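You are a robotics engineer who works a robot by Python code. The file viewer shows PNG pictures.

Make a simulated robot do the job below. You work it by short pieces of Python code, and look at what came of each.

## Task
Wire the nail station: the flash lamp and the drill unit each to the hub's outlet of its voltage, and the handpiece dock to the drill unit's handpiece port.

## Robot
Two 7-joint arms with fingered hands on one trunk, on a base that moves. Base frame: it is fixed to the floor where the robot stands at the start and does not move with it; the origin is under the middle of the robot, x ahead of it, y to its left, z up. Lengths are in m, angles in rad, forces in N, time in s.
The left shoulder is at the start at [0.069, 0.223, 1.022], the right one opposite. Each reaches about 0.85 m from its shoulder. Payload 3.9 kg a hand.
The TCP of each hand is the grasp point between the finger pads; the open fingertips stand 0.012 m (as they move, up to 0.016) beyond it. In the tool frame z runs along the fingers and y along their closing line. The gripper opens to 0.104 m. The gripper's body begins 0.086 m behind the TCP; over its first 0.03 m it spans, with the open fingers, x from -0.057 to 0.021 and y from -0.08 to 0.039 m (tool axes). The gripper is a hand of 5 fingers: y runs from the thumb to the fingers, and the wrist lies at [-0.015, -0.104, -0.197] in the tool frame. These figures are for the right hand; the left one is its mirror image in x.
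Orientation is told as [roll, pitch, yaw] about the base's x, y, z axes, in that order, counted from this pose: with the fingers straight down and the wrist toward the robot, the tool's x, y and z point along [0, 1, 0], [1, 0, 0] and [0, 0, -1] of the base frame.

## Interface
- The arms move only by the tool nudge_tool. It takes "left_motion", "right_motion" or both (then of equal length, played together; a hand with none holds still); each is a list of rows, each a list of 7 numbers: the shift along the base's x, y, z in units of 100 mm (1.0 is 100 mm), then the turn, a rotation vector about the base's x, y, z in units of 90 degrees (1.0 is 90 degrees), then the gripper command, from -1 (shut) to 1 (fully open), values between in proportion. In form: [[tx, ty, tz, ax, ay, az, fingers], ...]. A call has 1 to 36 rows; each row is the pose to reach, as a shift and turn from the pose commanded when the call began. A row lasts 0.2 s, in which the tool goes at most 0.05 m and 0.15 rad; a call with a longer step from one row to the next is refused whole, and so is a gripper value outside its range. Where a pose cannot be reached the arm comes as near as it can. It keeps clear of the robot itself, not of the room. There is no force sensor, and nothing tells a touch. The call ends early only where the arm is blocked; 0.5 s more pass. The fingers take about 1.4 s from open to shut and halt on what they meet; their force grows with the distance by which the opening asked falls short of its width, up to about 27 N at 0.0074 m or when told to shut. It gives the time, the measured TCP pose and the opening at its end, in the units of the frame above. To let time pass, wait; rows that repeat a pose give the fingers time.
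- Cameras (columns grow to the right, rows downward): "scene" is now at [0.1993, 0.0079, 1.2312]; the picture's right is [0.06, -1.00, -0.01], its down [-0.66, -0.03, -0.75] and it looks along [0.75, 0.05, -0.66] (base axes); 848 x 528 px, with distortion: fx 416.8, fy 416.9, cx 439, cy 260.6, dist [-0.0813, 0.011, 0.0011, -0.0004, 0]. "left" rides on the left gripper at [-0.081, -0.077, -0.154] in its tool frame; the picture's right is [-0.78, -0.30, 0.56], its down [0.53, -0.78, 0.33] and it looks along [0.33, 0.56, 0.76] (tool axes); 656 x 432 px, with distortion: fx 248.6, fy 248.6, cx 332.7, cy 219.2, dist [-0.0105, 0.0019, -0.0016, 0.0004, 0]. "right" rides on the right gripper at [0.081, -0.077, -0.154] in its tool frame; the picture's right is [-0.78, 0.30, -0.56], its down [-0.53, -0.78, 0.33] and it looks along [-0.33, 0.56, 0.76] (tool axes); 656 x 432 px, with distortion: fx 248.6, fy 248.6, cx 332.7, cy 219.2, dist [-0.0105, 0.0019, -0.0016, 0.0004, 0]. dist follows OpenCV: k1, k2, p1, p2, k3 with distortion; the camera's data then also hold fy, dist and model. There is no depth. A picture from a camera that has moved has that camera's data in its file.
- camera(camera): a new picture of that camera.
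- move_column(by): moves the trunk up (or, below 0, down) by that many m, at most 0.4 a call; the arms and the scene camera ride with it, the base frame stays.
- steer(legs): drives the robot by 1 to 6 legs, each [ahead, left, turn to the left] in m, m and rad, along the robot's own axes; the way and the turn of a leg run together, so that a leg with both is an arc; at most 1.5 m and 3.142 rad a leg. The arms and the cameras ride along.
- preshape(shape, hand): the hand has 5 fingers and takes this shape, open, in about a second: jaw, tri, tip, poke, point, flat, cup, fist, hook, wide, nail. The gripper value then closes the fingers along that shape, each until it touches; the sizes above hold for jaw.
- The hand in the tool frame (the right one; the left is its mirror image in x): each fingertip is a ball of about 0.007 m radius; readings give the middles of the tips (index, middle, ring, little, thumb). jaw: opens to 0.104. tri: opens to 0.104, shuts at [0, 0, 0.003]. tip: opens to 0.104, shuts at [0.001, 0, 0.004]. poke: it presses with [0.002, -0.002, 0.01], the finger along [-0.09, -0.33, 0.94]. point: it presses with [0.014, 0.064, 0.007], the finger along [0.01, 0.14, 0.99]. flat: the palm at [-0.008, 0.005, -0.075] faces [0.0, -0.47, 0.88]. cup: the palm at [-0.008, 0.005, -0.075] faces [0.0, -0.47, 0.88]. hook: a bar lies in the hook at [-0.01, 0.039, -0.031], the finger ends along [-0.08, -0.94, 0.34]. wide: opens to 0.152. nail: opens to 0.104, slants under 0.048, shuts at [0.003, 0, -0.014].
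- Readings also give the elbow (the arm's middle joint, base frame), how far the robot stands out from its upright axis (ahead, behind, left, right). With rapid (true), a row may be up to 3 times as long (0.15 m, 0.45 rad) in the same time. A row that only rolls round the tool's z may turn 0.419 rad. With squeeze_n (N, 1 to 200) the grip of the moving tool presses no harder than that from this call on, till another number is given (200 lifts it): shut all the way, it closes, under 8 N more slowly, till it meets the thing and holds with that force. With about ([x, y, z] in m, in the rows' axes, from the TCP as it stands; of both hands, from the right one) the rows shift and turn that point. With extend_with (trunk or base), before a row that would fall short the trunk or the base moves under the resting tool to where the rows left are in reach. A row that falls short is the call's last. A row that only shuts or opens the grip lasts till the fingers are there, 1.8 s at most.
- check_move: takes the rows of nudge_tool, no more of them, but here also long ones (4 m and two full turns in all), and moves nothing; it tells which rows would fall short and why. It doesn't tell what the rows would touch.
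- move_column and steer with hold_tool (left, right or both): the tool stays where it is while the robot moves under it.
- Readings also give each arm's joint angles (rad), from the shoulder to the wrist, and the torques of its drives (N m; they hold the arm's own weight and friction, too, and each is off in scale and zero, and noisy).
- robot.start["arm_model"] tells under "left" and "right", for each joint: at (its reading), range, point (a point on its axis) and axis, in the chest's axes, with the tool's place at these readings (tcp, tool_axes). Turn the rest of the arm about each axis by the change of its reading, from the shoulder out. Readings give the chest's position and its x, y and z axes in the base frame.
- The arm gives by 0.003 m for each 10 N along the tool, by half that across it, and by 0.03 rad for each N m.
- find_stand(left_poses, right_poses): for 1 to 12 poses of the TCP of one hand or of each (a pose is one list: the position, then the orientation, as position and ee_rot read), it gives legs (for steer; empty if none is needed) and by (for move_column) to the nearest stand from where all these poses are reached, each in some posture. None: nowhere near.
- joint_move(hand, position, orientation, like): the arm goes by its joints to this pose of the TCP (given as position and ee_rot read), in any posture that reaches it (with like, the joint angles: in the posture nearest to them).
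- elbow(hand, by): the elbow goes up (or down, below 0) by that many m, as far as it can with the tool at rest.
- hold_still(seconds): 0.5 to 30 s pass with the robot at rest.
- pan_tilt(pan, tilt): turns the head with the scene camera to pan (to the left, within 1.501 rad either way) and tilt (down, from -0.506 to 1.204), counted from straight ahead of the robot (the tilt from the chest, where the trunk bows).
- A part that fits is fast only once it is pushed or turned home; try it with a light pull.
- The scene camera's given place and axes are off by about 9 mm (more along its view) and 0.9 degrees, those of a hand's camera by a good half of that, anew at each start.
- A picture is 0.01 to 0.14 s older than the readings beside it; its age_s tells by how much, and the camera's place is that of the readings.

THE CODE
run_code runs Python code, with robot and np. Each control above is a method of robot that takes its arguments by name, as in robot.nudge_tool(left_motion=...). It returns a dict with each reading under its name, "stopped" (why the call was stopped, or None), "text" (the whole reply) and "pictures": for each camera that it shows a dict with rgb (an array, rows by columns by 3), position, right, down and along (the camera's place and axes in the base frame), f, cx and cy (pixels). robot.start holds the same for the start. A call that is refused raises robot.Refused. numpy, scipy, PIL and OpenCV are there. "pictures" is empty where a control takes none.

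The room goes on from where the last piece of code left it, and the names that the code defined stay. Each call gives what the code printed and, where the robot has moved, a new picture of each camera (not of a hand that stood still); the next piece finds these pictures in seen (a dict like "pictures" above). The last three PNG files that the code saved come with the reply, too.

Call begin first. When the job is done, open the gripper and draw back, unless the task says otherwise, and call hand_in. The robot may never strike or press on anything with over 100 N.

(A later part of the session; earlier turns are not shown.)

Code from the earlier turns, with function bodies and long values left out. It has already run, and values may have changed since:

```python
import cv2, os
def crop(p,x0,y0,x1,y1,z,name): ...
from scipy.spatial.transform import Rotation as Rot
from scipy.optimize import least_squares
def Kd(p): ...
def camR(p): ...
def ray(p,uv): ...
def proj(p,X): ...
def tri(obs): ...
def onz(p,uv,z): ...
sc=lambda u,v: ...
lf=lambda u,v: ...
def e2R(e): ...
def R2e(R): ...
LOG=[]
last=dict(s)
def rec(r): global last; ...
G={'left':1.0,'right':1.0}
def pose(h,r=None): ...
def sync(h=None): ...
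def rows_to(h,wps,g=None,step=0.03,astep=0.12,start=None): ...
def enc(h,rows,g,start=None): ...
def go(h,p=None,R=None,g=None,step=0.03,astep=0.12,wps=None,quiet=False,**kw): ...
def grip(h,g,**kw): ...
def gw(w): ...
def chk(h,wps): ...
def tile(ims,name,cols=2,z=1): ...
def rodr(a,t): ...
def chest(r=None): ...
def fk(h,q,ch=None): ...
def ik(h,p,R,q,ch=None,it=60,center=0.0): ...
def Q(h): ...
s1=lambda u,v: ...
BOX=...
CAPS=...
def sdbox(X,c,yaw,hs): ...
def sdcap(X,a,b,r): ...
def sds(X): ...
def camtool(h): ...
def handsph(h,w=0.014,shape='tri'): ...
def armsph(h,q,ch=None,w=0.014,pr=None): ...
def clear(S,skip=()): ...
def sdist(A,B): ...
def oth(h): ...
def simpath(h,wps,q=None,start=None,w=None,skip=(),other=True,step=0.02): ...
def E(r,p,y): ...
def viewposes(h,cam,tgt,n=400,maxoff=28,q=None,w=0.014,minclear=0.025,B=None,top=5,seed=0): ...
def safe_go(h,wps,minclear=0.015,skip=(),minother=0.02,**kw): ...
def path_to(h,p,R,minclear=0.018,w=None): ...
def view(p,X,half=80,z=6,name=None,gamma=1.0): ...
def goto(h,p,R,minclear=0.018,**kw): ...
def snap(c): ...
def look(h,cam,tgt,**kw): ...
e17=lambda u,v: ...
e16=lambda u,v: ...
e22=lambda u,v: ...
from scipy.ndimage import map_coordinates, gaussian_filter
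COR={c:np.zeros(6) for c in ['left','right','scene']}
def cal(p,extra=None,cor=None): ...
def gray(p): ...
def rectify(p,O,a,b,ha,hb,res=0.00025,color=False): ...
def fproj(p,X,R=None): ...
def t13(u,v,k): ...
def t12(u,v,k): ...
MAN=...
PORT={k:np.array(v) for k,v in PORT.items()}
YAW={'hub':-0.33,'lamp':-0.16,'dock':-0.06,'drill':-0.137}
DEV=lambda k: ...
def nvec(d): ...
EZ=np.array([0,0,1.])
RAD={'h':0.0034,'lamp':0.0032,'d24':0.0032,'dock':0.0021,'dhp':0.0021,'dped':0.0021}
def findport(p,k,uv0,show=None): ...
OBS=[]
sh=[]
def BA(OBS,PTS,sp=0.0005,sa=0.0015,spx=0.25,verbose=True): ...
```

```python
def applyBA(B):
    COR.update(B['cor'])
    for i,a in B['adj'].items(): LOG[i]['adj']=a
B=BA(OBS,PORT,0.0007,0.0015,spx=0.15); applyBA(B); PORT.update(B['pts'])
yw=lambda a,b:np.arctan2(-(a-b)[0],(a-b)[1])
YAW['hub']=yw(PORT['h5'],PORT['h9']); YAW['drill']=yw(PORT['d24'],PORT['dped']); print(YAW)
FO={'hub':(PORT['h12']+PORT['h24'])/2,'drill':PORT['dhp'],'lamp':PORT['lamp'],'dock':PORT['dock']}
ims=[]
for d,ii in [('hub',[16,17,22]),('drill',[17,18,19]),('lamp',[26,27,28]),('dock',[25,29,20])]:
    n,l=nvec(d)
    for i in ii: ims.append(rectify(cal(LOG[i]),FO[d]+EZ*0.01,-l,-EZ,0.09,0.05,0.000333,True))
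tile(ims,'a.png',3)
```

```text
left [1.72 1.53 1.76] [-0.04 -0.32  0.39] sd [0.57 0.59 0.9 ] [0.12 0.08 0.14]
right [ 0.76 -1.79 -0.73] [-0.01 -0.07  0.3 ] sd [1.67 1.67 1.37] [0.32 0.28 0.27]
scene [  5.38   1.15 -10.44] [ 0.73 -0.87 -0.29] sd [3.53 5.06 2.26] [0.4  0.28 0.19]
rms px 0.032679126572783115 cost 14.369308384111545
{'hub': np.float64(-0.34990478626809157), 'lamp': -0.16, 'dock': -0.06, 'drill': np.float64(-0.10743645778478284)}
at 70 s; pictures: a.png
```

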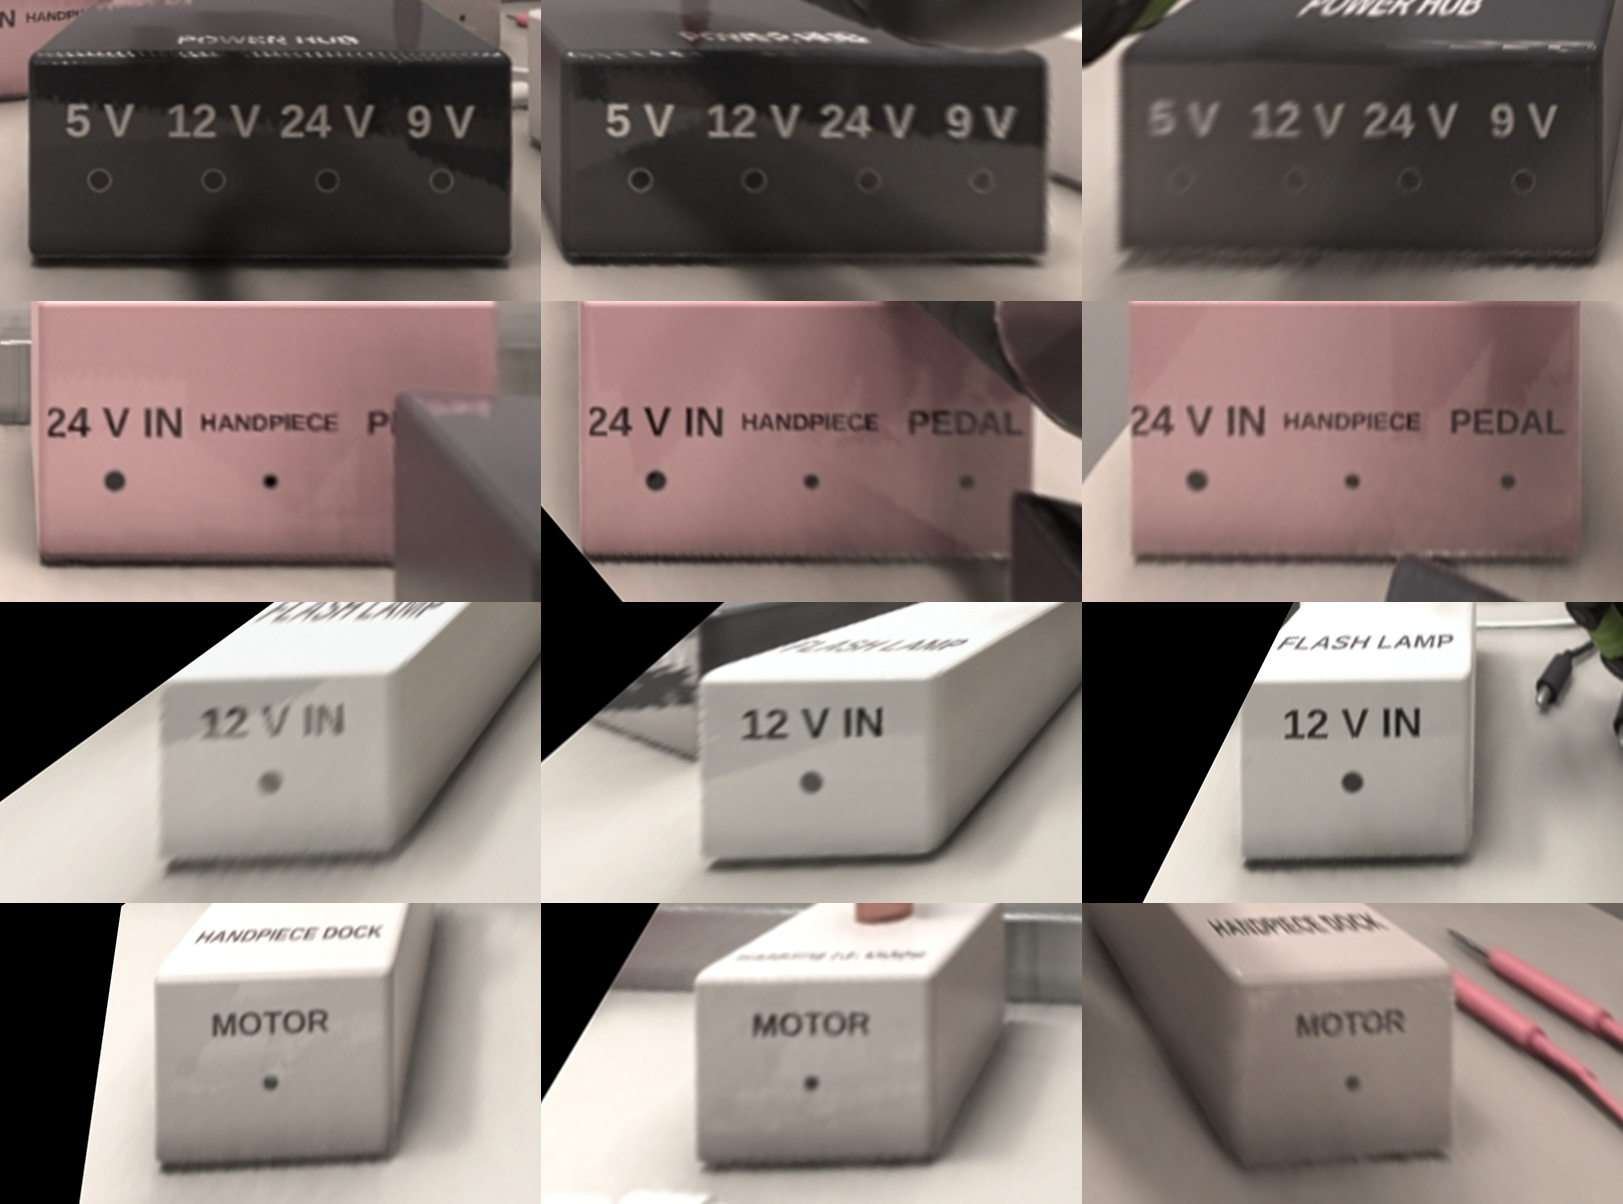

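```python
ZT=0.802
TOP={'hub':0.8715,'drill':0.8895,'lamp':0.8655,'dock':0.866}
YAW['lamp']=-0.17; YAW['dock']=-0.01
ims=[]
for d,ii in [('hub',[21,23,13]),('drill',[19,21,20]),('lamp',[28,26,13]),('dock',[25,21,24])]:
    n,l=nvec(d); O=FO[d]+n*0.05; O[2]=TOP[d]
    for i in ii: ims.append(rectify(cal(LOG[i]),O,-l,-n,0.09,0.065,0.000333,True))
tile(ims,'a.png',3)
```

```text
at 70 s; pictures: a.png
```

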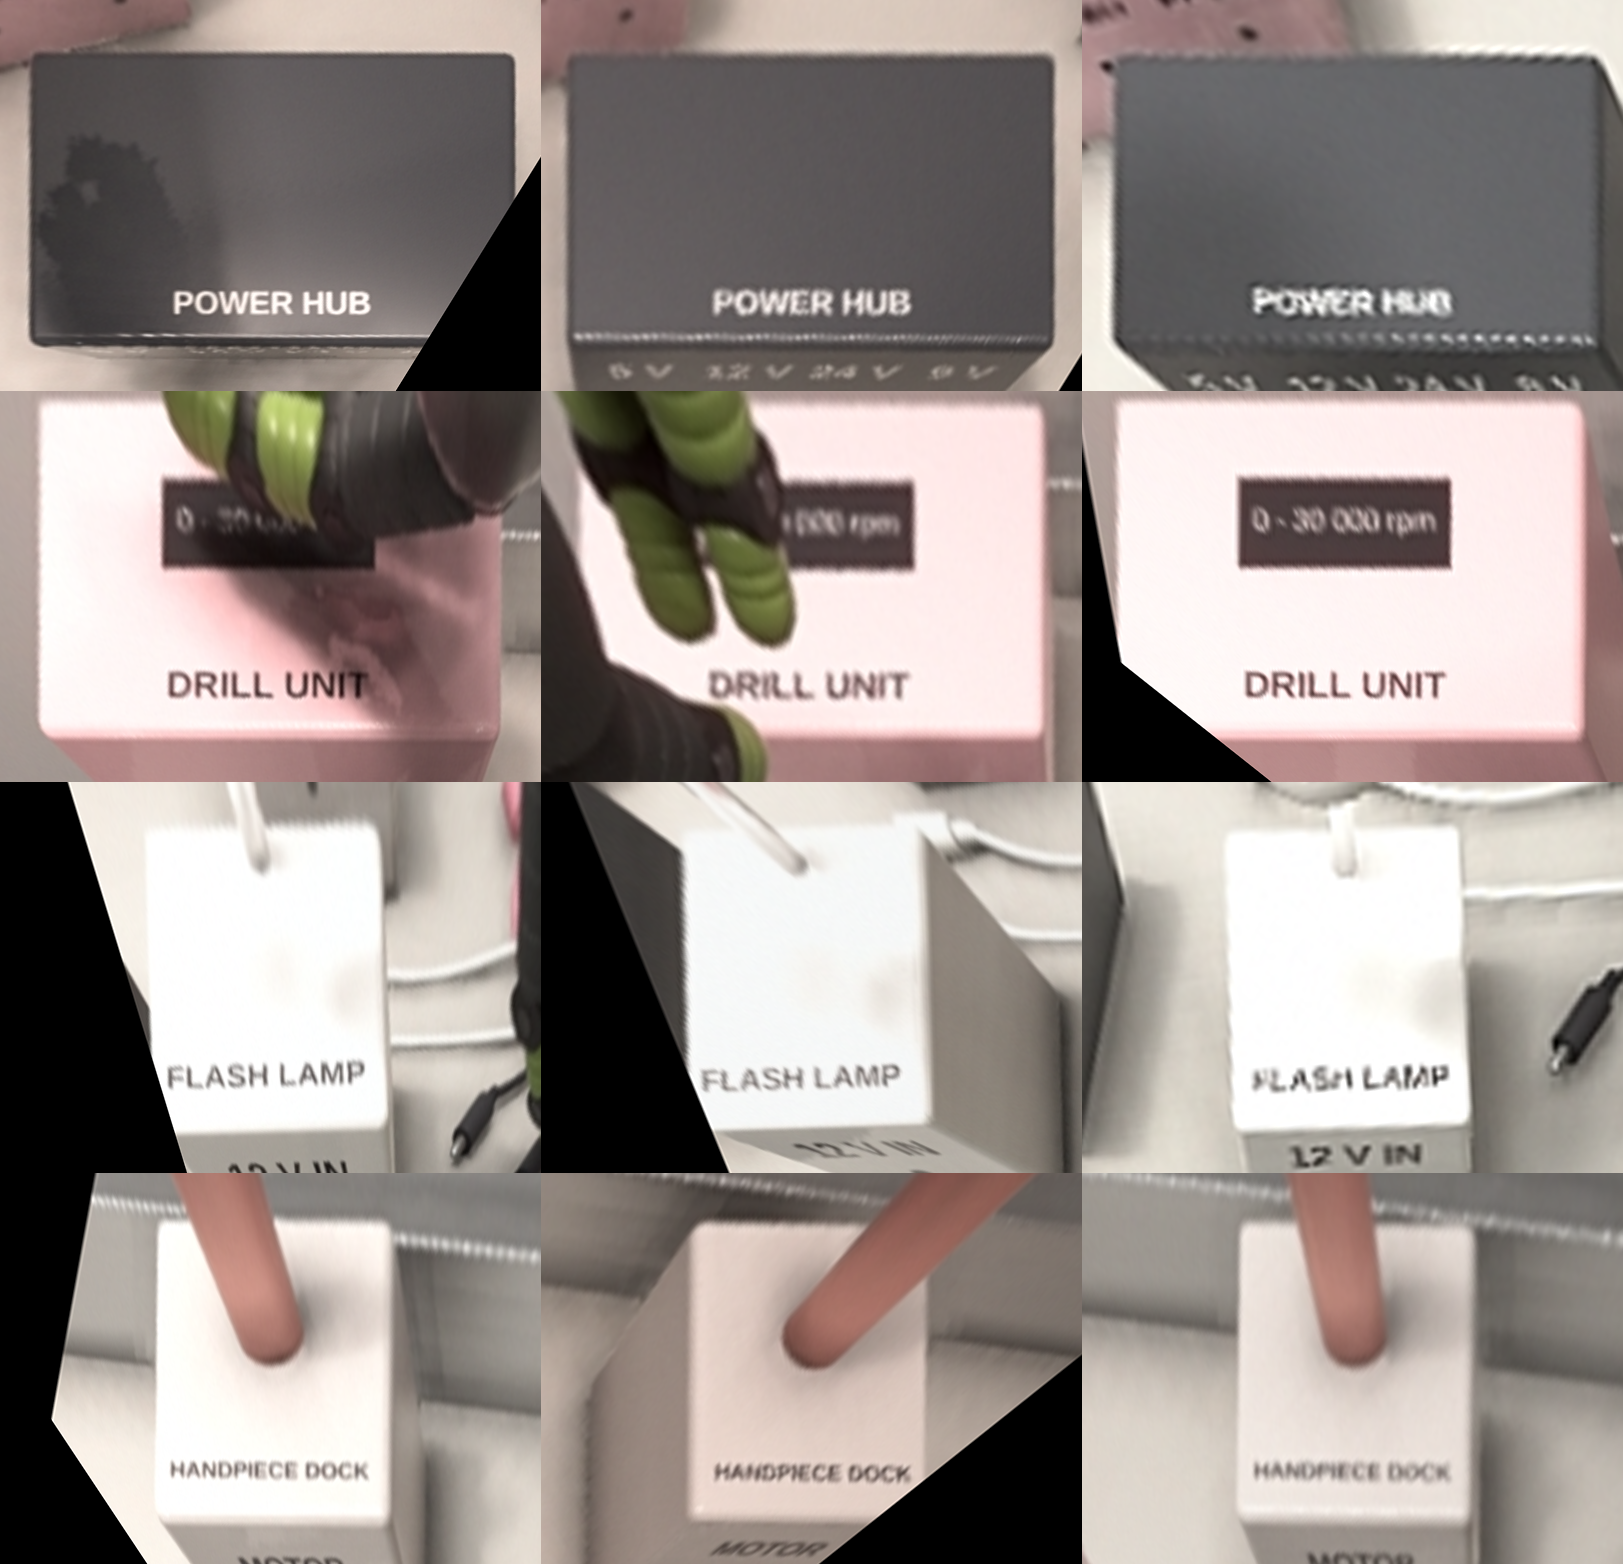

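```python
YAW['lamp']=-0.142; YAW['dock']=-0.018
FEAT={}
def faxes(f):
    n,l=nvec(f['dev']); return (-l,-EZ,-n) if f['face']=='f' else (-l,-n,EZ)
def addfeat(name,dev,face,u,v,ha,hb,ref):
    n,l=nvec(dev)
    X=FO[dev]-l*u+EZ*v if face=='f' else np.r_[(FO[dev]-l*u+n*v)[:2],TOP[dev]]
    f=dict(dev=dev,face=face,X=X,ha=ha,hb=hb,ref=ref); a,b,_=faxes(f); f['T']=rectify(cal(LOG[ref]),X,a,b,ha,hb,0.0003); FEAT[name]=f
for nm,u in [('5',-0.057),('12',-0.019),('24',0.019),('9',0.057)]: addfeat('Th'+nm,'hub','f',u,0.02,0.017,0.008,16)
addfeat('ThubA','hub','t',-0.014,0.014,0.02,0.007,21); addfeat('ThubB','hub','t',0.02,0.014,0.016,0.007,21)
addfeat('Td24','drill','f',-0.049,0.02,0.021,0.008,17); addfeat('Tdhp','drill','f',0,0.02,0.024,0.006,18); addfeat('Tdped','drill','f',0.052,0.02,0.02,0.007,19)
addfeat('TdrA','drill','t',-0.019,0.016,0.019,0.007,20); addfeat('TdrB','drill','t',0.018,0.016,0.016,0.007,20)
addfeat('TdrC','drill','t',-0.028,0.071,0.014,0.018,20); addfeat('TdrD','drill','t',0.024,0.071,0.014,0.018,20)
addfeat('TlA','lamp','f',-0.013,0.02,0.013,0.008,28); addfeat('TlB','lamp','f',0.012,0.02,0.014,0.008,28)
addfeat('TlC','lamp','t',-0.016,0.017,0.018,0.007,28); addfeat('TlD','lamp','t',0.017,0.017,0.017,0.007,28)
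addfeat('TkA','dock','f',-0.01,0.02,0.012,0.007,25); addfeat('TkB','dock','f',0.01,0.02,0.012,0.007,25)
addfeat('TkC','dock','t',-0.018,0.016,0.017,0.006,25); addfeat('TkD','dock','t',0.017,0.016,0.017,0.006,25)
def findfeat(p,name,marg=0.006):
    f=FEAT[name]; pc=cal(p); a,b,nrm=faxes(f); X=f['X']; d=pc['position']-X; dist=np.linalg.norm(d); cs=d@nrm/dist
    if cs<0.3: return None
    cn=fproj(pc,np.array([X+a*s1_*f['ha']+b*s2*f['hb'] for s1_ in(-1,1) for s2 in(-1,1)])); H,W=p['rgb'].shape[:2]
    if cn.min()<2 or cn[:,0].max()>W-3 or cn[:,1].max()>H-3: return None
    res=0.0003; T=f['T']; m_=int(marg/res)
    im=rectify(pc,X,a,b,(T.shape[1]//2+m_)*res,(T.shape[0]//2+m_)*res,res)
    px=dist/pc['f']; sg=max(0.5,0.45*px/res/np.sqrt(cs))
    hp=lambda I,s_:(gaussian_filter(I,s_)-gaussian_filter(I,12)).astype(np.float32)
    m=cv2.matchTemplate(hp(im,1.0),hp(T,sg),cv2.TM_CCOEFF_NORMED)
    j,i=np.unravel_index(m[1:-1,1:-1].argmax(),m[1:-1,1:-1].shape); j+=1;i+=1
    if m[j,i]<0.8 or m[j,i]<m.max(): return None
    di=0.5*(m[j,i-1]-m[j,i+1])/(m[j,i-1]-2*m[j,i]+m[j,i+1]); dj=0.5*(m[j-1,i]-m[j+1,i])/(m[j-1,i]-2*m[j,i]+m[j+1,i])
    return fproj(pc,X+a*(i+di-m_)*res+b*(j+dj-m_)*res)[0],float(m[j,i])
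PICS=[13,14,15]+list(range(16,32))
OBS0=list(OBS)
for it in range(2):
    OBS=list(OBS0)
    for i in PICS:
        for k in FEAT:
            o=findfeat(LOG[i],k,0.008)
            if o: OBS.append((i,k,o[0]))
    cnt={k:sum(1 for o in OBS if o[1]==k) for k in FEAT}; OBS=[o for o in OBS if o[1] in PORT or cnt[o[1]]>1]
    PTS={**PORT,**{k:f['X'] for k,f in FEAT.items()}}
    B=BA(OBS,PTS,0.0007,0.0015,spx=0.15); applyBA(B)
    for k,v in B['pts'].items():
        if k in PORT: PORT[k]=v
        else: FEAT[k]['X']=v
print(cnt)
for k,v in B['pts'].items(): print('  ',k,v,(B['sd'][k]*1e3).round(1))
for i,e in B['D'].items(): print(i,LOG[i]['cam'],len(e),np.abs(e).max().round(2),(B['adj'][i][:3]*1e3).round(1),np.degrees(B['adj'][i][3:]).round(2))
```

```text
left [1.25 2.16 1.74] [ 0.04 -0.26  0.35] sd [0.38 0.36 0.65] [0.06 0.05 0.07]
right [ 0.34 -0.91 -0.42] [0.11 0.03 0.33] sd [0.61 0.56 0.73] [0.09 0.09 0.09]
scene [  5.45   1.69 -11.6 ] [ 0.8  -0.85 -0.32] sd [1.14 1.24 1.26] [0.12 0.11 0.12]
rms px 0.05017340389151933 cost 41.54887460966811
left [1.25 2.17 1.75] [ 0.04 -0.26  0.35] sd [0.38 0.36 0.65] [0.06 0.05 0.07]
right [ 0.25 -0.88 -0.37] [0.12 0.04 0.33] sd [0.62 0.56 0.73] [0.09 0.09 0.09]
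scene [  5.45   1.53 -11.6 ] [ 0.78 -0.85 -0.32] sd [1.14 1.25 1.26] [0.12 0.11 0.12]
rms px 0.0491564838813061 cost 40.19476703751034
{'Th5': 5, 'Th12': 5, 'Th24': 5, 'Th9': 5, 'ThubA': 7, 'ThubB': 7, 'Td24': 9, 'Tdhp': 11, 'Tdped': 7, 'TdrA': 8, 'TdrB': 9, 'TdrC': 7, 'TdrD': 8, 'TlA': 4, 'TlB': 4, 'TlC': 2, 'TlD': 5, 'TkA': 12, 'TkB': 12, 'TkC': 9, 'TkD': 9}
   Td24 [0.7205 0.4964 0.8497] [0.5 0.4 0.5]
   Tdhp [0.715  0.4475 0.8496] [0.5 0.3 0.5]
   Tdped [0.7094 0.396  0.8495] [0.5 0.3 0.5]
   TdrA [0.7301 0.4625 0.8918] [0.5 0.3 0.5]
   TdrB [0.7263 0.4264 0.8917] [0.5 0.3 0.5]
   TdrC [0.7842 0.465  0.8919] [0.5 0.4 0.5]
   TdrD [0.7789 0.4148 0.8919] [0.5 0.3 0.5]
   Th12 [0.5623 0.4038 0.8498] [0.5 0.3 0.5]
   Th24 [0.5491 0.3682 0.8499] [0.5 0.3 0.5]
   Th5 [0.5755 0.4395 0.8497] [0.5 0.3 0.5]
   Th9 [0.536  0.3325 0.8499] [0.5 0.4 0.5]
   ThubA [0.5741 0.3946 0.8719] [0.5 0.3 0.5]
   ThubB [0.5625 0.3627 0.8719] [0.5 0.3 0.5]
   TkA [0.6845 0.1833 0.8491] [0.4 0.4 0.6]
   TkB [0.684  0.1633 0.8491] [0.4 0.4 0.6]
   TkC [0.6992 0.1902 0.8666] [0.4 0.4 0.5]
   TkD [0.6984 0.1556 0.8667] [0.4 0.4 0.6]
   TlA [0.4822 0.2218 0.8498] [0.5 0.4 0.6]
   TlB [0.4787 0.1969 0.8497] [0.5 0.4 0.6]
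   TlC [0.4961 0.2215 0.8677] [0.6 0.4 0.9]
   TlD [0.4918 0.1893 0.8669] [0.5 0.4 0.6]
   d24 [0.7205 0.4994 0.8299] [0.5 0.4 0.5]
   dhp [0.7147 0.4478 0.8299] [0.5 0.3 0.5]
   dock [0.6839 0.1731 0.8297] [0.4 0.4 0.6]
   dped [0.7092 0.3962 0.8297] [0.5 0.3 0.5]
   h12 [0.5619 0.4039 0.8301] [0.5 0.4 0.5]
   h24 [0.5488 0.3684 0.8301] [0.5 0.4 0.5]
   h5 [0.575  0.4394 0.83  ] [0.5 0.4 0.5]
   h9 [0.5358 0.3328 0.83  ] [0.5 0.4 0.5]
   lamp [0.4801 0.2088 0.83  ] [0.5 0.4 0.7]
13 scene 21 0.13 [ 0.   0.  -0.1] [ 0.01 -0.01 -0.  ]
14 left 12 0.23 [0.6 0.1 0.4] [-0.04 -0.06  0.06]
15 right 15 0.13 [0.2 0.3 0.4] [-0.02  0.   -0.05]
16 left 16 0.09 [-0.2 -1.1 -0.4] [ 0.02  0.02 -0.02]
17 left 12 0.09 [ 0.3  0.4 -1.7] [-0.04 -0.01  0.07]
18 left 10 0.07 [-0.2  0.7 -0.3] [-0.02  0.01 -0.06]
19 left 9 0.1 [0.  0.1 0.3] [-0.01 -0.04  0.08]
20 left 14 0.1 [ 0.1 -0.4  0.1] [ 0.07 -0.01  0.01]
21 left 12 0.11 [-0.4 -0.1  1. ] [ 0.03  0.02 -0.08]
22 left 17 0.15 [-0.6  0.   0.3] [ 0.01 -0.   -0.05]
23 left 21 0.1 [ 0.5  0.2 -0.1] [-0.01  0.07 -0.  ]
24 right 5 0.03 [-0.4 -0.6 -0.4] [ 0.06 -0.04  0.01]
25 right 5 0.07 [ 0.1 -0.1  1.1] [-0.03  0.04  0.03]
26 right 9 0.21 [-0.9  0.3  0.5] [ 0.   -0.01 -0.07]
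27 right 4 0.06 [ 0.4  0.  -0.5] [0.01 0.01 0.02]
28 right 7 0.04 [ 0.3 -0.3 -0.8] [0.   0.   0.01]
29 right 4 0.08 [0.7 0.3 0.1] [-0.02  0.04  0.04]
30 right 3 0.06 [-0.6  0.1 -0.3] [-0.   -0.04  0.  ]
at 70 s; pictures: none, as the robot has not moved
```

```python
YAW.update(hub=-0.352,drill=-0.109,lamp=-0.14,dock=-0.022)
TOP={'hub':0.872,'drill':0.892,'lamp':0.867,'dock':0.867}
DIM={'hub':(0.096,0.162),'drill':(0.112,0.153),'lamp':(0.099,0.078),'dock':(0.099,0.078)}
def updboxes():
    FO.update({'hub':(PORT['h12']+PORT['h24'])/2,'drill':PORT['dhp'],'lamp':PORT['lamp'],'dock':PORT['dock']})
    for d in DIM:
        n,l=nvec(d); c=FO[d]+n*DIM[d][0]/2; BOX[d]=[c[0],c[1],YAW[d],DIM[d][0]/2,DIM[d][1]/2,TOP[d]]
updboxes(); print(BOX)
print('bit',tri([(cal(LOG[13]),s1(902,47)),(cal(LOG[29]),t12(622,541,2)),(cal(LOG[28]),t12(1433,52,1))]))
print('lampfoot',tri([(cal(LOG[13]),s1(865,614)),(cal(LOG[27]),t12(427,159,0)),(cal(LOG[30]),t12(1152,615,3))]))
print('shadetop',tri([(cal(LOG[13]),s1(860,452)),(cal(LOG[30]),t12(1484,536,3))]))
print('arc',tri([(cal(LOG[13]),s1(868,325)),(cal(LOG[30]),t12(1535,590,3))]))
for uv in [(191,409),(643,456),(594,262)]: print('table',onz(cal(LOG[13]),uv,ZT))
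def ortho(p,x0,x1,y0,y1,z,res=0.0005,grid=0.05):
    O=np.array([(x0+x1)/2,(y0+y1)/2,z]); im=rectify(cal(p),O,np.array([0,-1.,0]),np.array([-1.,0,0]),(y1-y0)/2,(x1-x0)/2,res,True).copy()
    if grid:
        for x in np.arange(np.ceil(x0/grid)*grid,x1,grid):
            j=int(round((x1-x)/res)); cv2.line(im,(0,j),(12,j),(255,0,0)); cv2.putText(im,f'{x:.3f}',(14,j+4),0,0.4,(255,0,0))
            for y in np.arange(np.ceil(y0/grid)*grid,y1,grid): cv2.drawMarker(im,(int(round((y1-y)/res)),j),(0,0,255),0,7)
        for y in np.arange(np.ceil(y0/grid)*grid,y1,grid):
            i=int(round((y1-y)/res)); cv2.line(im,(i,0),(i,12),(255,0,0)); cv2.putText(im,f'{y:.3f}',(i-18,26),0,0.4,(255,0,0))
    return im
tile([ortho(LOG[i],0.42,0.80,-0.1,0.28,ZT+0.005) for i in (24,25,13,29)],'a.png')
```

```text
{'drill': [np.float64(0.7703378321614085), np.float64(0.4416648051751316), -0.109, 0.056, 0.0765, 0.892], 'hub': [np.float64(0.600416853058376), np.float64(0.36956575181868917), -0.352, 0.048, 0.081, 0.872], 'lamp': [np.float64(0.5290731919678048), np.float64(0.20184649166857715), -0.14, 0.0495, 0.039, 0.867], 'dock': [np.float64(0.7333847578237472), np.float64(0.1720164738690008), -0.022, 0.0495, 0.039, 0.867]}
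bit (array([0.7432, 0.1714, 0.999 ]), [array([ 0., -0.]), array([-0.5,  0.2]), array([ 0.5, -0.1])])
lampfoot (array([0.5637, 0.1964, 0.8695]), [array([-0.4, -1.5]), array([-2.1,  1.4]), array([ 1.4, -2.4])])
shadetop (array([0.5181, 0.2024, 0.9989]), [array([-0.1, -1.3]), array([-1.4, -3. ])])
arc (array([0.5382, 0.1995, 1.0254]), [array([-0.4,  2.4]), array([4.4, 4.6])])
table [0.4863 0.5912 0.802 ]
table [ 0.3946 -0.0437  0.802 ]
table [ 0.7868 -0.0984  0.802 ]
at 70 s; pictures: a.png
```

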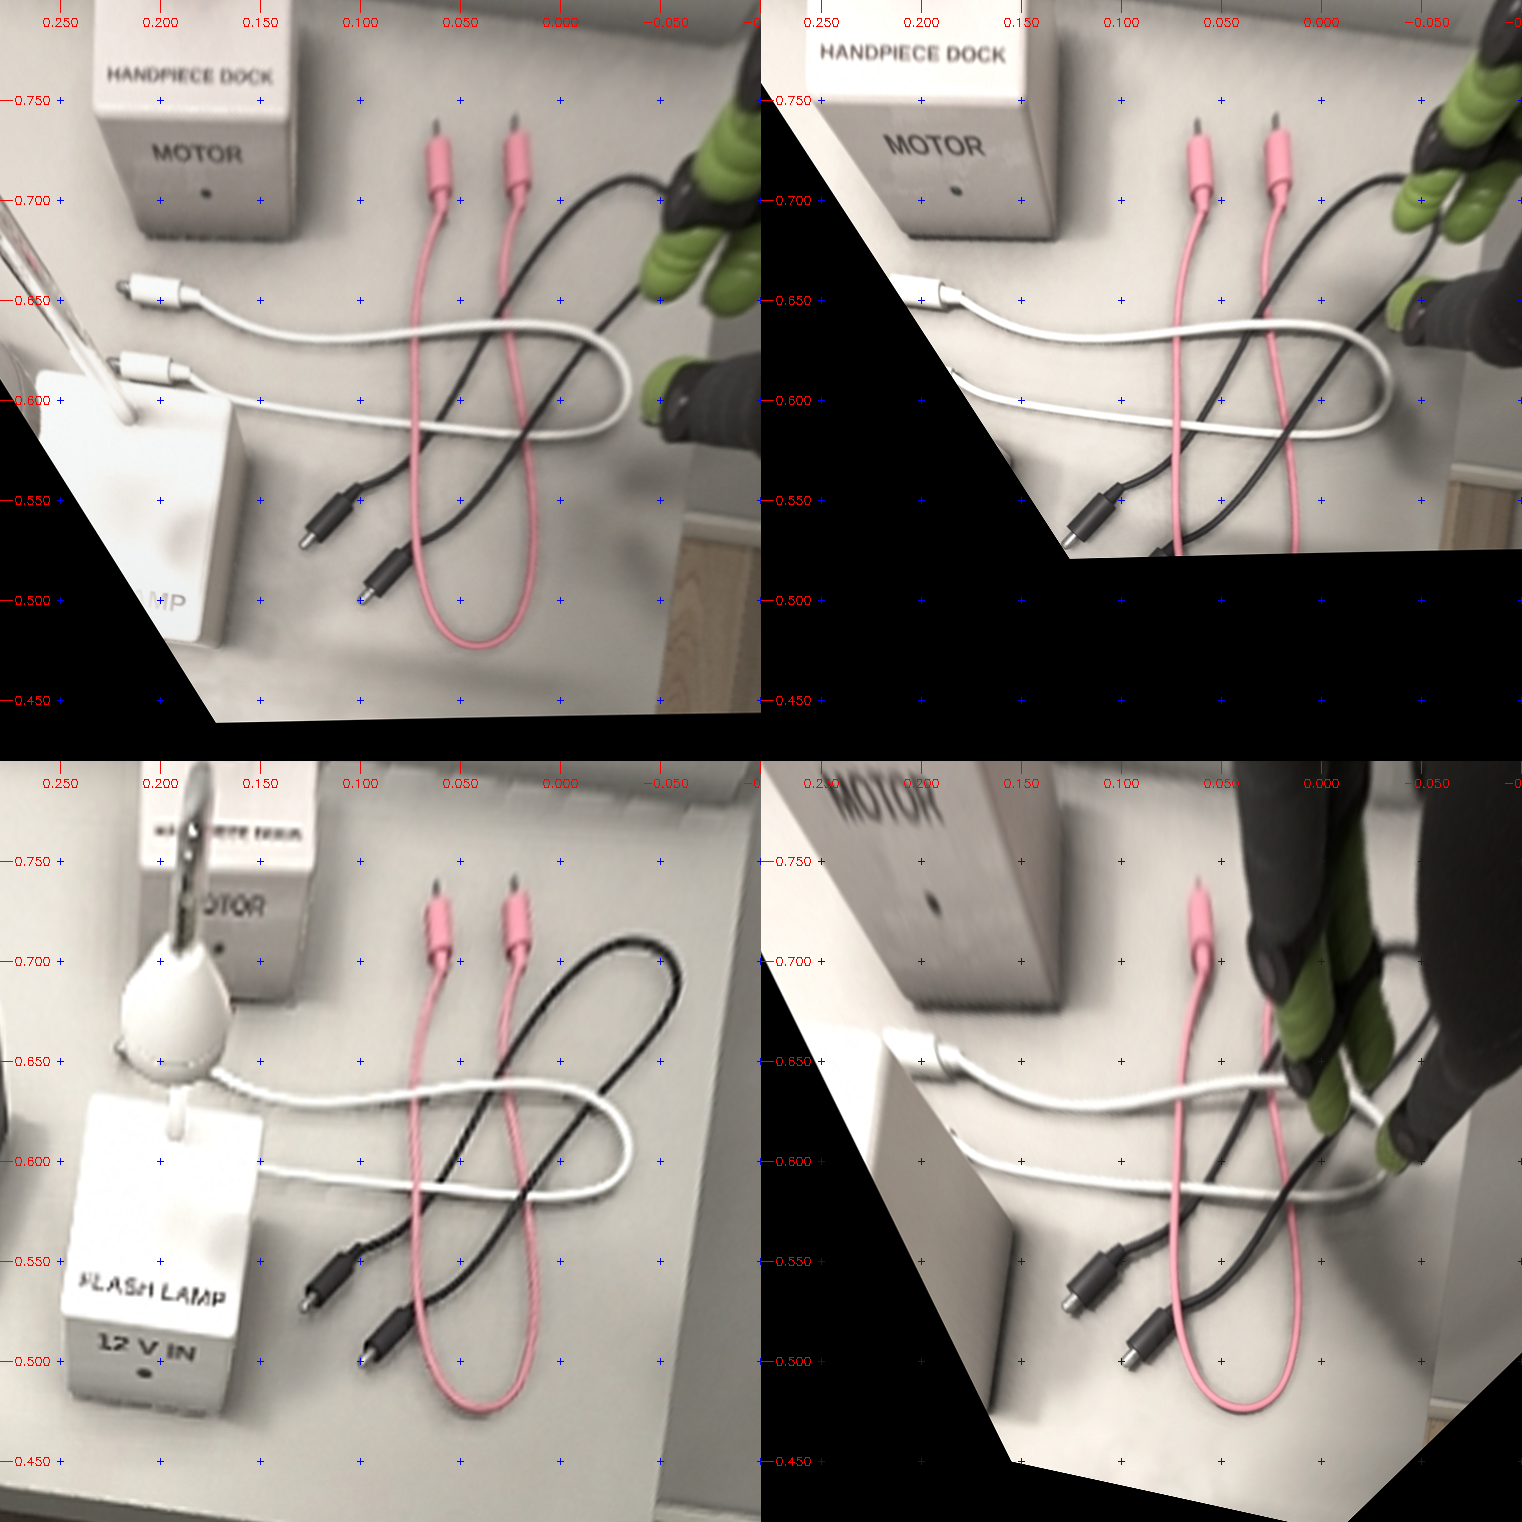

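```python
CAPS.update({'handpiece':([0.743,0.1714,0.867],[0.743,0.1714,0.99],0.012),'stem':([0.5637,0.1964,0.867],[0.5637,0.1964,1.005],0.005),'arc':([0.555,0.197,1.022],[0.526,0.201,1.022],0.01),'shade':([0.518,0.2024,0.972],[0.518,0.2024,0.985],0.026)})
def resect(p,names=None,ports=(),verbose=True,sp=0.0008,sa=0.0015):
    p['adj']=np.zeros(6)
    for it in range(2):
        X=[];U=[];nm=[]
        for k in (names or FEAT):
            o=findfeat(p,k,0.007)
            if o: X.append(FEAT[k]['X']);U.append(o[0]);nm.append(k)
        for k in ports:
            u,c=findport(p,k,fproj(cal(p),PORT[k])[0])
            if c>0.7: X.append(PORT[k]);U.append(u);nm.append(k)
        if not X:
            if verbose: print('resect',p['id'],'nothing')
            return p
        X=np.array(X);U=np.array(U)
        f=lambda a:np.r_[((fproj(cal(p,a),X)-U)/0.12).ravel(),a/np.array([sp]*3+[sa]*3)]
        r=least_squares(f,p['adj'],loss='soft_l1',f_scale=2,x_scale=1e-3); p['adj']=r.x
    e=fproj(cal(p),X)-U; p['res']=dict(zip(nm,e))
    if verbose: print('resect',p['id'],p['cam'],len(X),'max px',np.abs(e).max().round(2),nm[np.abs(e).max(1).argmax()],(r.x[:3]*1e3).round(1),np.degrees(r.x[3:]).round(2))
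    return p
PD={'big':dict(R=0.0055,L=0.024,rb=0.00275,Lb=0.0105,Lr=0.009),'small':dict(R=0.0055,L=0.022,rb=0.00175,Lb=0.0095,Lr=0.009)}
def dvec(yaw,pit): return np.array([np.cos(pit)*np.cos(yaw),np.cos(pit)*np.sin(yaw),np.sin(pit)])
def plugedges(pc,S,d,D,n=6):
    # returns list of (part, 3D point, 3D outward dir)
    c=pc['position']; v=c-S; vp=v-(v@d)*d; dist=np.linalg.norm(vp); e1=vp/dist; e2=np.cross(d,e1); out=[]
    front=v@d>0
    for part,r,a,b in [('body',D['R'],-D['L']+0.0015,-0.0015),('barrel',D['rb'],0.001,D['Lb']-0.0025)]:
        s_=r/dist; cc=np.sqrt(1-s_*s_)
        for sg in(-1,1):
            nn=s_*e1+sg*cc*e2
            for t in np.linspace(a,b,n*2 if part=='body' else n): out.append((part,S+d*t+nn*r,nn,t))
    for part,t,sgn in[('shoulder',0,1),('rear',-D['L'],-1)]:
        vis=(v@d-t)*sgn>0
        for a in np.radians([-65,-55,-45,45,55,65] if vis else [-60,-45,-30,-15,0,15,30,45,60]):
            nn=(np.cos(a)*e1*(-1 if vis else 1)+np.sin(a)*e2); tg=np.cross(d,nn); X=S+d*t+nn*D['R']
            m=np.cross(tg,c-X); m/=np.linalg.norm(m); out.append((part,X,m,t))
    X=S+d*D['Lb']; out.append(('tip',X,d,D['Lb']))
    return out
def drawplug(p,S,d,D,half=22,z=14,gamma=1.0,extra=(),ctr=None,lines=True):
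    pc=cal(p); u,v=fproj(pc,S-d*0.006 if ctr is None else ctr)[0]; H,W=p['rgb'].shape[:2]
    x0=int(np.clip(u-half,0,W-2*half)); y0=int(np.clip(v-half,0,H-2*half))
    im=p['rgb'][y0:y0+2*half,x0:x0+2*half]
    if gamma!=1: im=(255*(im/255.)**gamma).astype(np.uint8)
    im=cv2.resize(im,None,fx=z,fy=z,interpolation=cv2.INTER_CUBIC)
    T=lambda X:((fproj(pc,X)-[x0,y0]+0.5)*z-0.5)
    if lines:
      for part,X,nn,t in plugedges(pc,S,d,D):
        q=T(X)[0]; cv2.circle(im,(int(round(q[0])),int(round(q[1]))),2 if part!='tip' else 3,(0,255,255) if part in('body','barrel') else (255,255,0),-1)
    for X in extra:
        q=T(X)[0]; cv2.drawMarker(im,(int(round(q[0])),int(round(q[1]))),(255,0,0),0,12)
    cv2.putText(im,f"#{p['id']} {p['cam']} x0={x0} y0={y0} z={z}",(5,15),0,0.5,(255,0,0),1)
    return im
def fitplug(pics,S,d,D,free=(),parts=('body','barrel','shoulder','rear'),rng=(2.5,1.5,1.0),prior=(0.003,0.15),zfix=None,mask=None,verbose=True):
    D=dict(D); S=np.array(S,float); d=np.array(d,float)/np.linalg.norm(d); S0,d0=S.copy(),d.copy()
    a=np.cross(d0,EZ); a/=np.linalg.norm(a); b=np.cross(a,d0)
    x=np.r_[np.zeros(5),[D[k] for k in free]]; pcs=[cal(p) for p in pics]
    def un(x):
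        dd=d0+a*x[3]+b*x[4]; return S0+x[:3],dd/np.linalg.norm(dd),{**D,**dict(zip(free,x[5:]))}
    for rg in rng:
        M=[]
        for p,pc in zip(pics,pcs):
            ed=plugedges(pc,*un(x)); X=np.array([e[1] for e in ed]); U=fproj(pc,X); N=fproj(pc,X+np.array([e[2] for e in ed])*1e-4)-U
            Sx,dx,_=un(x); ax=fproj(pc,X+dx*1e-4)-U; ax/=np.linalg.norm(ax,axis=1)[:,None]+1e-12
            side=np.array([e[0] in('body','barrel') for e in ed]); N[side]-=(N[side]*ax[side]).sum(1)[:,None]*ax[side]
            N/=np.linalg.norm(N,axis=1)[:,None]+1e-12
            ts=np.arange(-rg-0.5,rg+0.51,0.125); Pp=(U[:,None,:]+ts[None,:,None]*N[:,None,:]).astype(np.float32)
            I=cv2.remap(p['rgb'].astype(np.float32),Pp[...,0],Pp[...,1],cv2.INTER_CUBIC)
            g=np.linalg.norm(I[:,8:]-I[:,:-8],axis=2); tt=ts[4:-4]; j=g.argmax(1); gm=g.max(1)
            ok=(j>0)&(j<len(tt)-1)&(gm>12)&np.array([e[0] in parts for e in ed])
            if mask: ok&=np.array([mask(p,e) for e in ed])
            M.append((ok,U+tt[j][:,None]*N,N,np.minimum(gm/40,1)))
        def f(x):
            o=[]
            for pc,(ok,U,N,w) in zip(pcs,M):
                X=np.array([e[1] for e in plugedges(pc,*un(x))])
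                if len(X)!=len(U): X=np.resize(X,(len(U),3))
                o.append((((fproj(pc,X)-U)*N).sum(1)*w/0.3)[ok])
            o.append(x[:3]/prior[0]); o.append(x[3:5]/prior[1])
            if zfix is not None: s_,d_,_=un(x); o.append([(s_[2]-zfix)/0.0002,d_[2]/0.01])
            return np.concatenate(o)
        r=least_squares(f,x,loss='cauchy',f_scale=1.0,x_scale=np.r_[[1e-3]*3,[0.05]*2,[1e-3]*len(free)]); x=r.x
    S,d,D=un(x)
    if verbose: print('plug S',S,'yaw/pitch',np.degrees([np.arctan2(d[1],d[0]),np.arcsin(d[2])]).round(1),{k:round(D[k]*1e3,2) for k in free},'n',[int(m[0].sum()) for m in M],'med',np.median(np.abs(r.fun)).round(2))
    return S,d,D
pics=[LOG[i] for i in (25,24,26,27,29)]
Sb1,db1,Db=fitplug(pics,[0.534,0.122,ZT+0.0055],dvec(np.radians(137),0),PD['big'],free=('R','L','rb'),rng=(4,2.5,1.5,1))
pp=[LOG[i] for i in (31,25,24,20)]
Sp1,dp1,Dp=fitplug(pp,[0.729,0.061,ZT+0.0055],dvec(np.radians(3),0),PD['small'],free=('R','L','rb'),rng=(3,2.5,1.5,1))
tile([drawplug(p,Sb1,db1,Db,40,6) for p in pics]+[drawplug(p,Sp1,dp1,Dp,30,8) for p in pp],'a.png',3)
```

```text
plug S [0.533  0.1232 0.8064] yaw/pitch [136.8   2.3] {'R': np.float64(5.98), 'L': np.float64(23.49), 'rb': np.float64(0.84)} n [48, 49, 42, 34, 47] med 0.72
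plug S [0.7268 0.0607 0.8082] yaw/pitch [5.7 6.5] {'R': np.float64(5.26), 'L': np.float64(21.15), 'rb': np.float64(1.01)} n [45, 40, 42, 30] med 0.62
at 70 s; pictures: a.png
```

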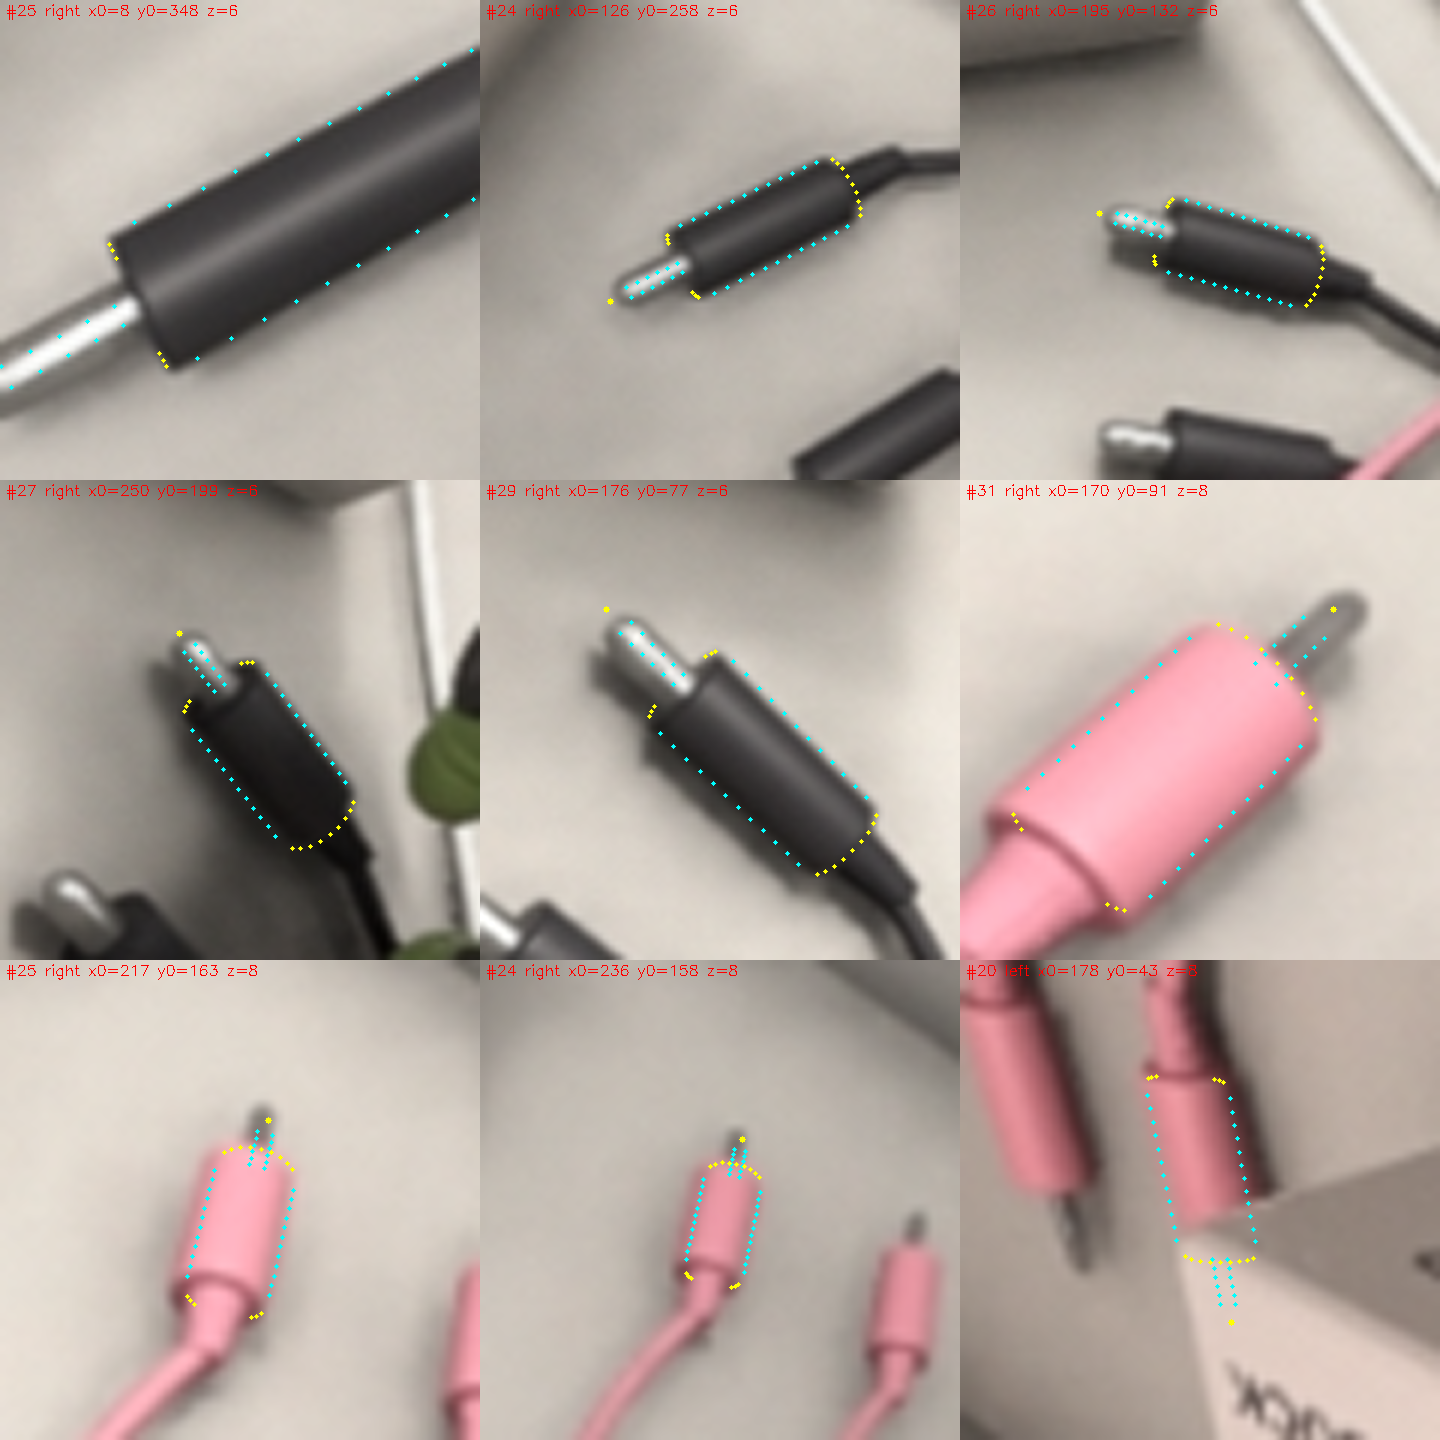

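```python
PD={'big':dict(R=0.006,L=0.0225,rb=0.00275,Lb=0.010,Lr=0.009),'small':dict(R=0.0057,L=0.0225,rb=0.00175,Lb=0.011,Lr=0.009)}
goto('right',[0.50,0.10,1.12],E(0,-10,10))
rec(robot.preshape(shape='tip',hand='right')); G['right']=1; grip('right',gw(0.024))
rec(robot.preshape(shape='tip',hand='left')); G['left']=1; grip('left',gw(0.024))
goto('right',[0.52,0.27,1.10],E(0,-15,10))
rec(robot.pan_tilt(pan=0.0,tilt=0.4))
def ovl(p,h,S=None,z=3,half=130,ctr=None):
    pc=cal(p); x,R=pose(h,p['rd']); S=handsph(h,p['rd'][h+'_grip_width']) if S is None else S
    X=S[:,:3]@R.T+x; U=fproj(pc,X); u,v=fproj(pc,x+R@[0,-0.03,-0.08] if ctr is None else ctr)[0]; H,W=p['rgb'].shape[:2]
    x0=int(np.clip(u-half,0,W-2*half)); y0=int(np.clip(v-half,0,H-2*half))
    im=cv2.resize((255*(p['rgb'][y0:y0+2*half,x0:x0+2*half]/255.)**0.7).astype(np.uint8),None,fx=z,fy=z,interpolation=cv2.INTER_CUBIC)
    for k,(q,Xk) in enumerate(zip(U,X)):
        r=S[k,3]/((Xk-pc['position'])@pc['along'])*pc['f']*z; c=((q-[x0,y0]+0.5)*z).astype(int)
        if r>0: cv2.circle(im,tuple(map(int,c)),int(r),(255,60,60),1); cv2.putText(im,str(k),tuple(map(int,c)),0,0.4,(255,255,0))
    return im
a=snap('scene'); b=snap('left')
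tile([ovl(a,'right',z=2.2,half=200)],'a.png',1); print(last['right_fingertips'])
```

```text
right at [0.4985 0.0972 1.1198] rpy [ 0.  -9.9  9.9] err mm [-1.5 -2.8 -0.2] deg [-0.   0.1 -0.1] w 0.0108
right at [0.4984 0.0972 1.1198] rpy [ 0.  -9.9  9.9] err mm [-1.6 -2.8 -0.2] deg [-0.   0.1 -0.1] w 0.0229
left at [0.5599 0.5516 1.082 ] rpy [  0. -10. -10.] err mm [-0.1  1.6  2. ] deg [0. 0. 0.] w 0.0208
right at [0.5211 0.2685 1.1004] rpy [  0.  -14.9  10.2] err mm [ 1.1 -1.5  0.4] deg [-0.   0.1  0.2] w 0.0246
[[0.0, 0.0191, 0.0046], [-0.0091, -0.0025, -0.0466], [-0.0248, -0.0071, -0.0561], [-0.0362, -0.0081, -0.0618], [0.0, -0.0206, 0.0028]]
at 82 s; pictures: scene, right, left, a.png
```

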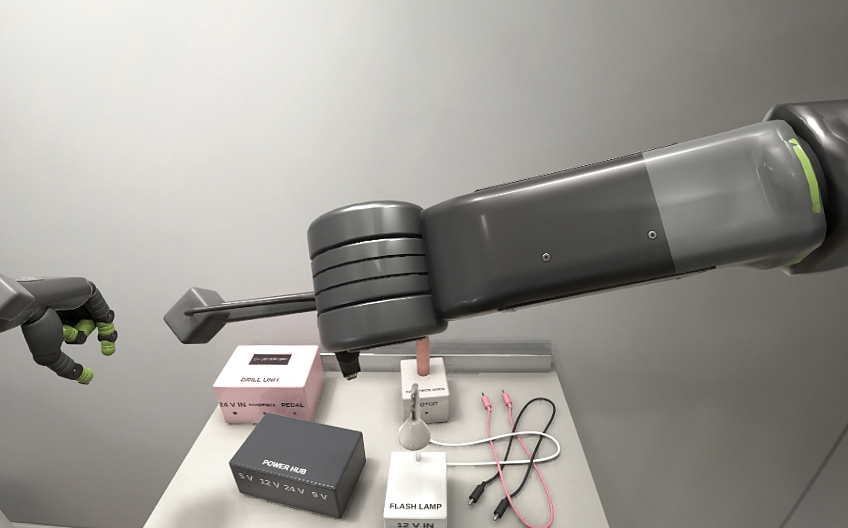

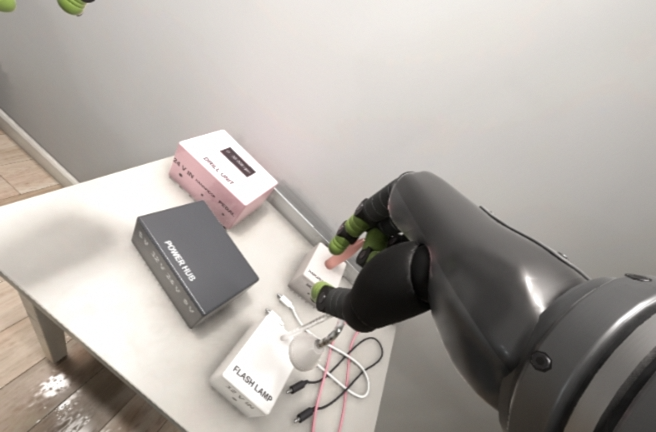

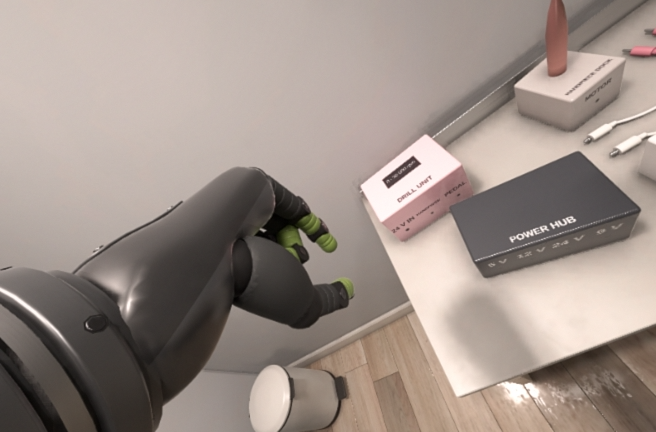

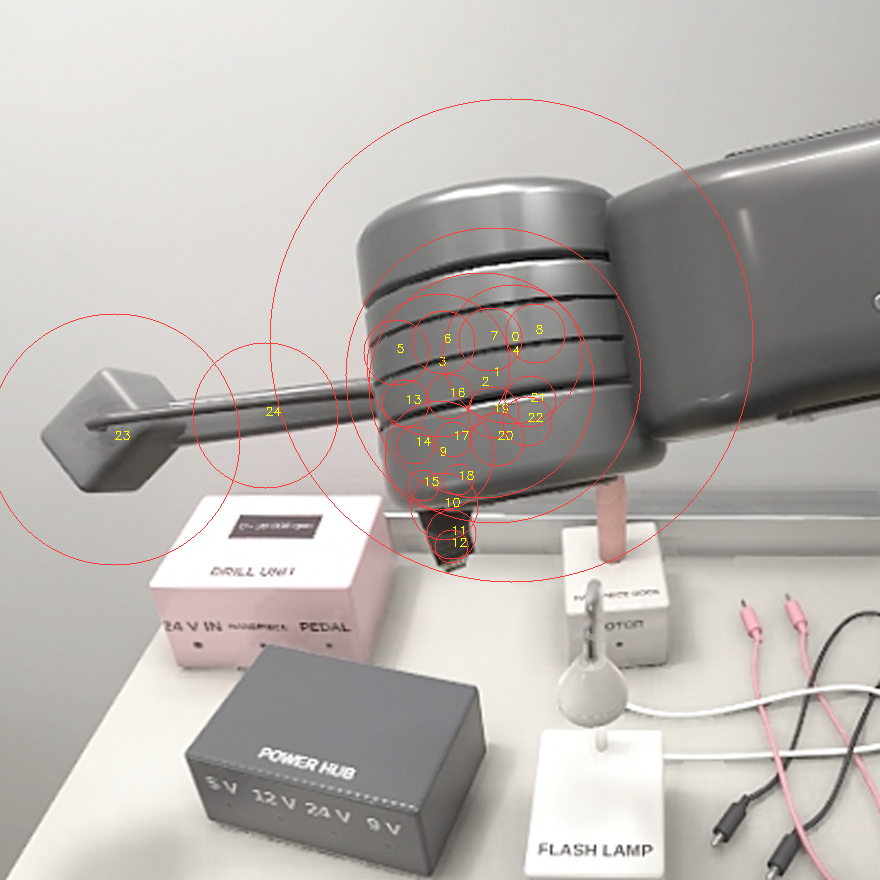

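```python
goto('right',[0.55,0.22,1.14],E(0,-15,0))
b=look('left',[0.50,0.44,1.15],[0.55,0.22,1.18],maxoff=30)
a=snap('right')
rec(robot.pan_tilt(pan=0.2,tilt=0.25)); c=snap('scene')
tile([ovl(b,'right',z=5,half=85,ctr=pose('right')[0]+pose('right')[1]@[0,-0.01,-0.05]),ovl(c,'left',z=2.5,half=170)],'a.png',2)
```

```text
right at [0.5501 0.2189 1.1403] rpy [ -0.  -14.7   0.3] err mm [ 0.1 -1.1  0.3] deg [-0.   0.3  0.3] w 0.0246
left at [0.5434 0.2785 1.057 ] rpy [-70.9 -19.4 -29.3] err mm [ 1.8 -1.4  1.2] deg [ 0.1 -0.1  0.3] w 0.0222
at 87 s; pictures: scene, right, left, a.png
```

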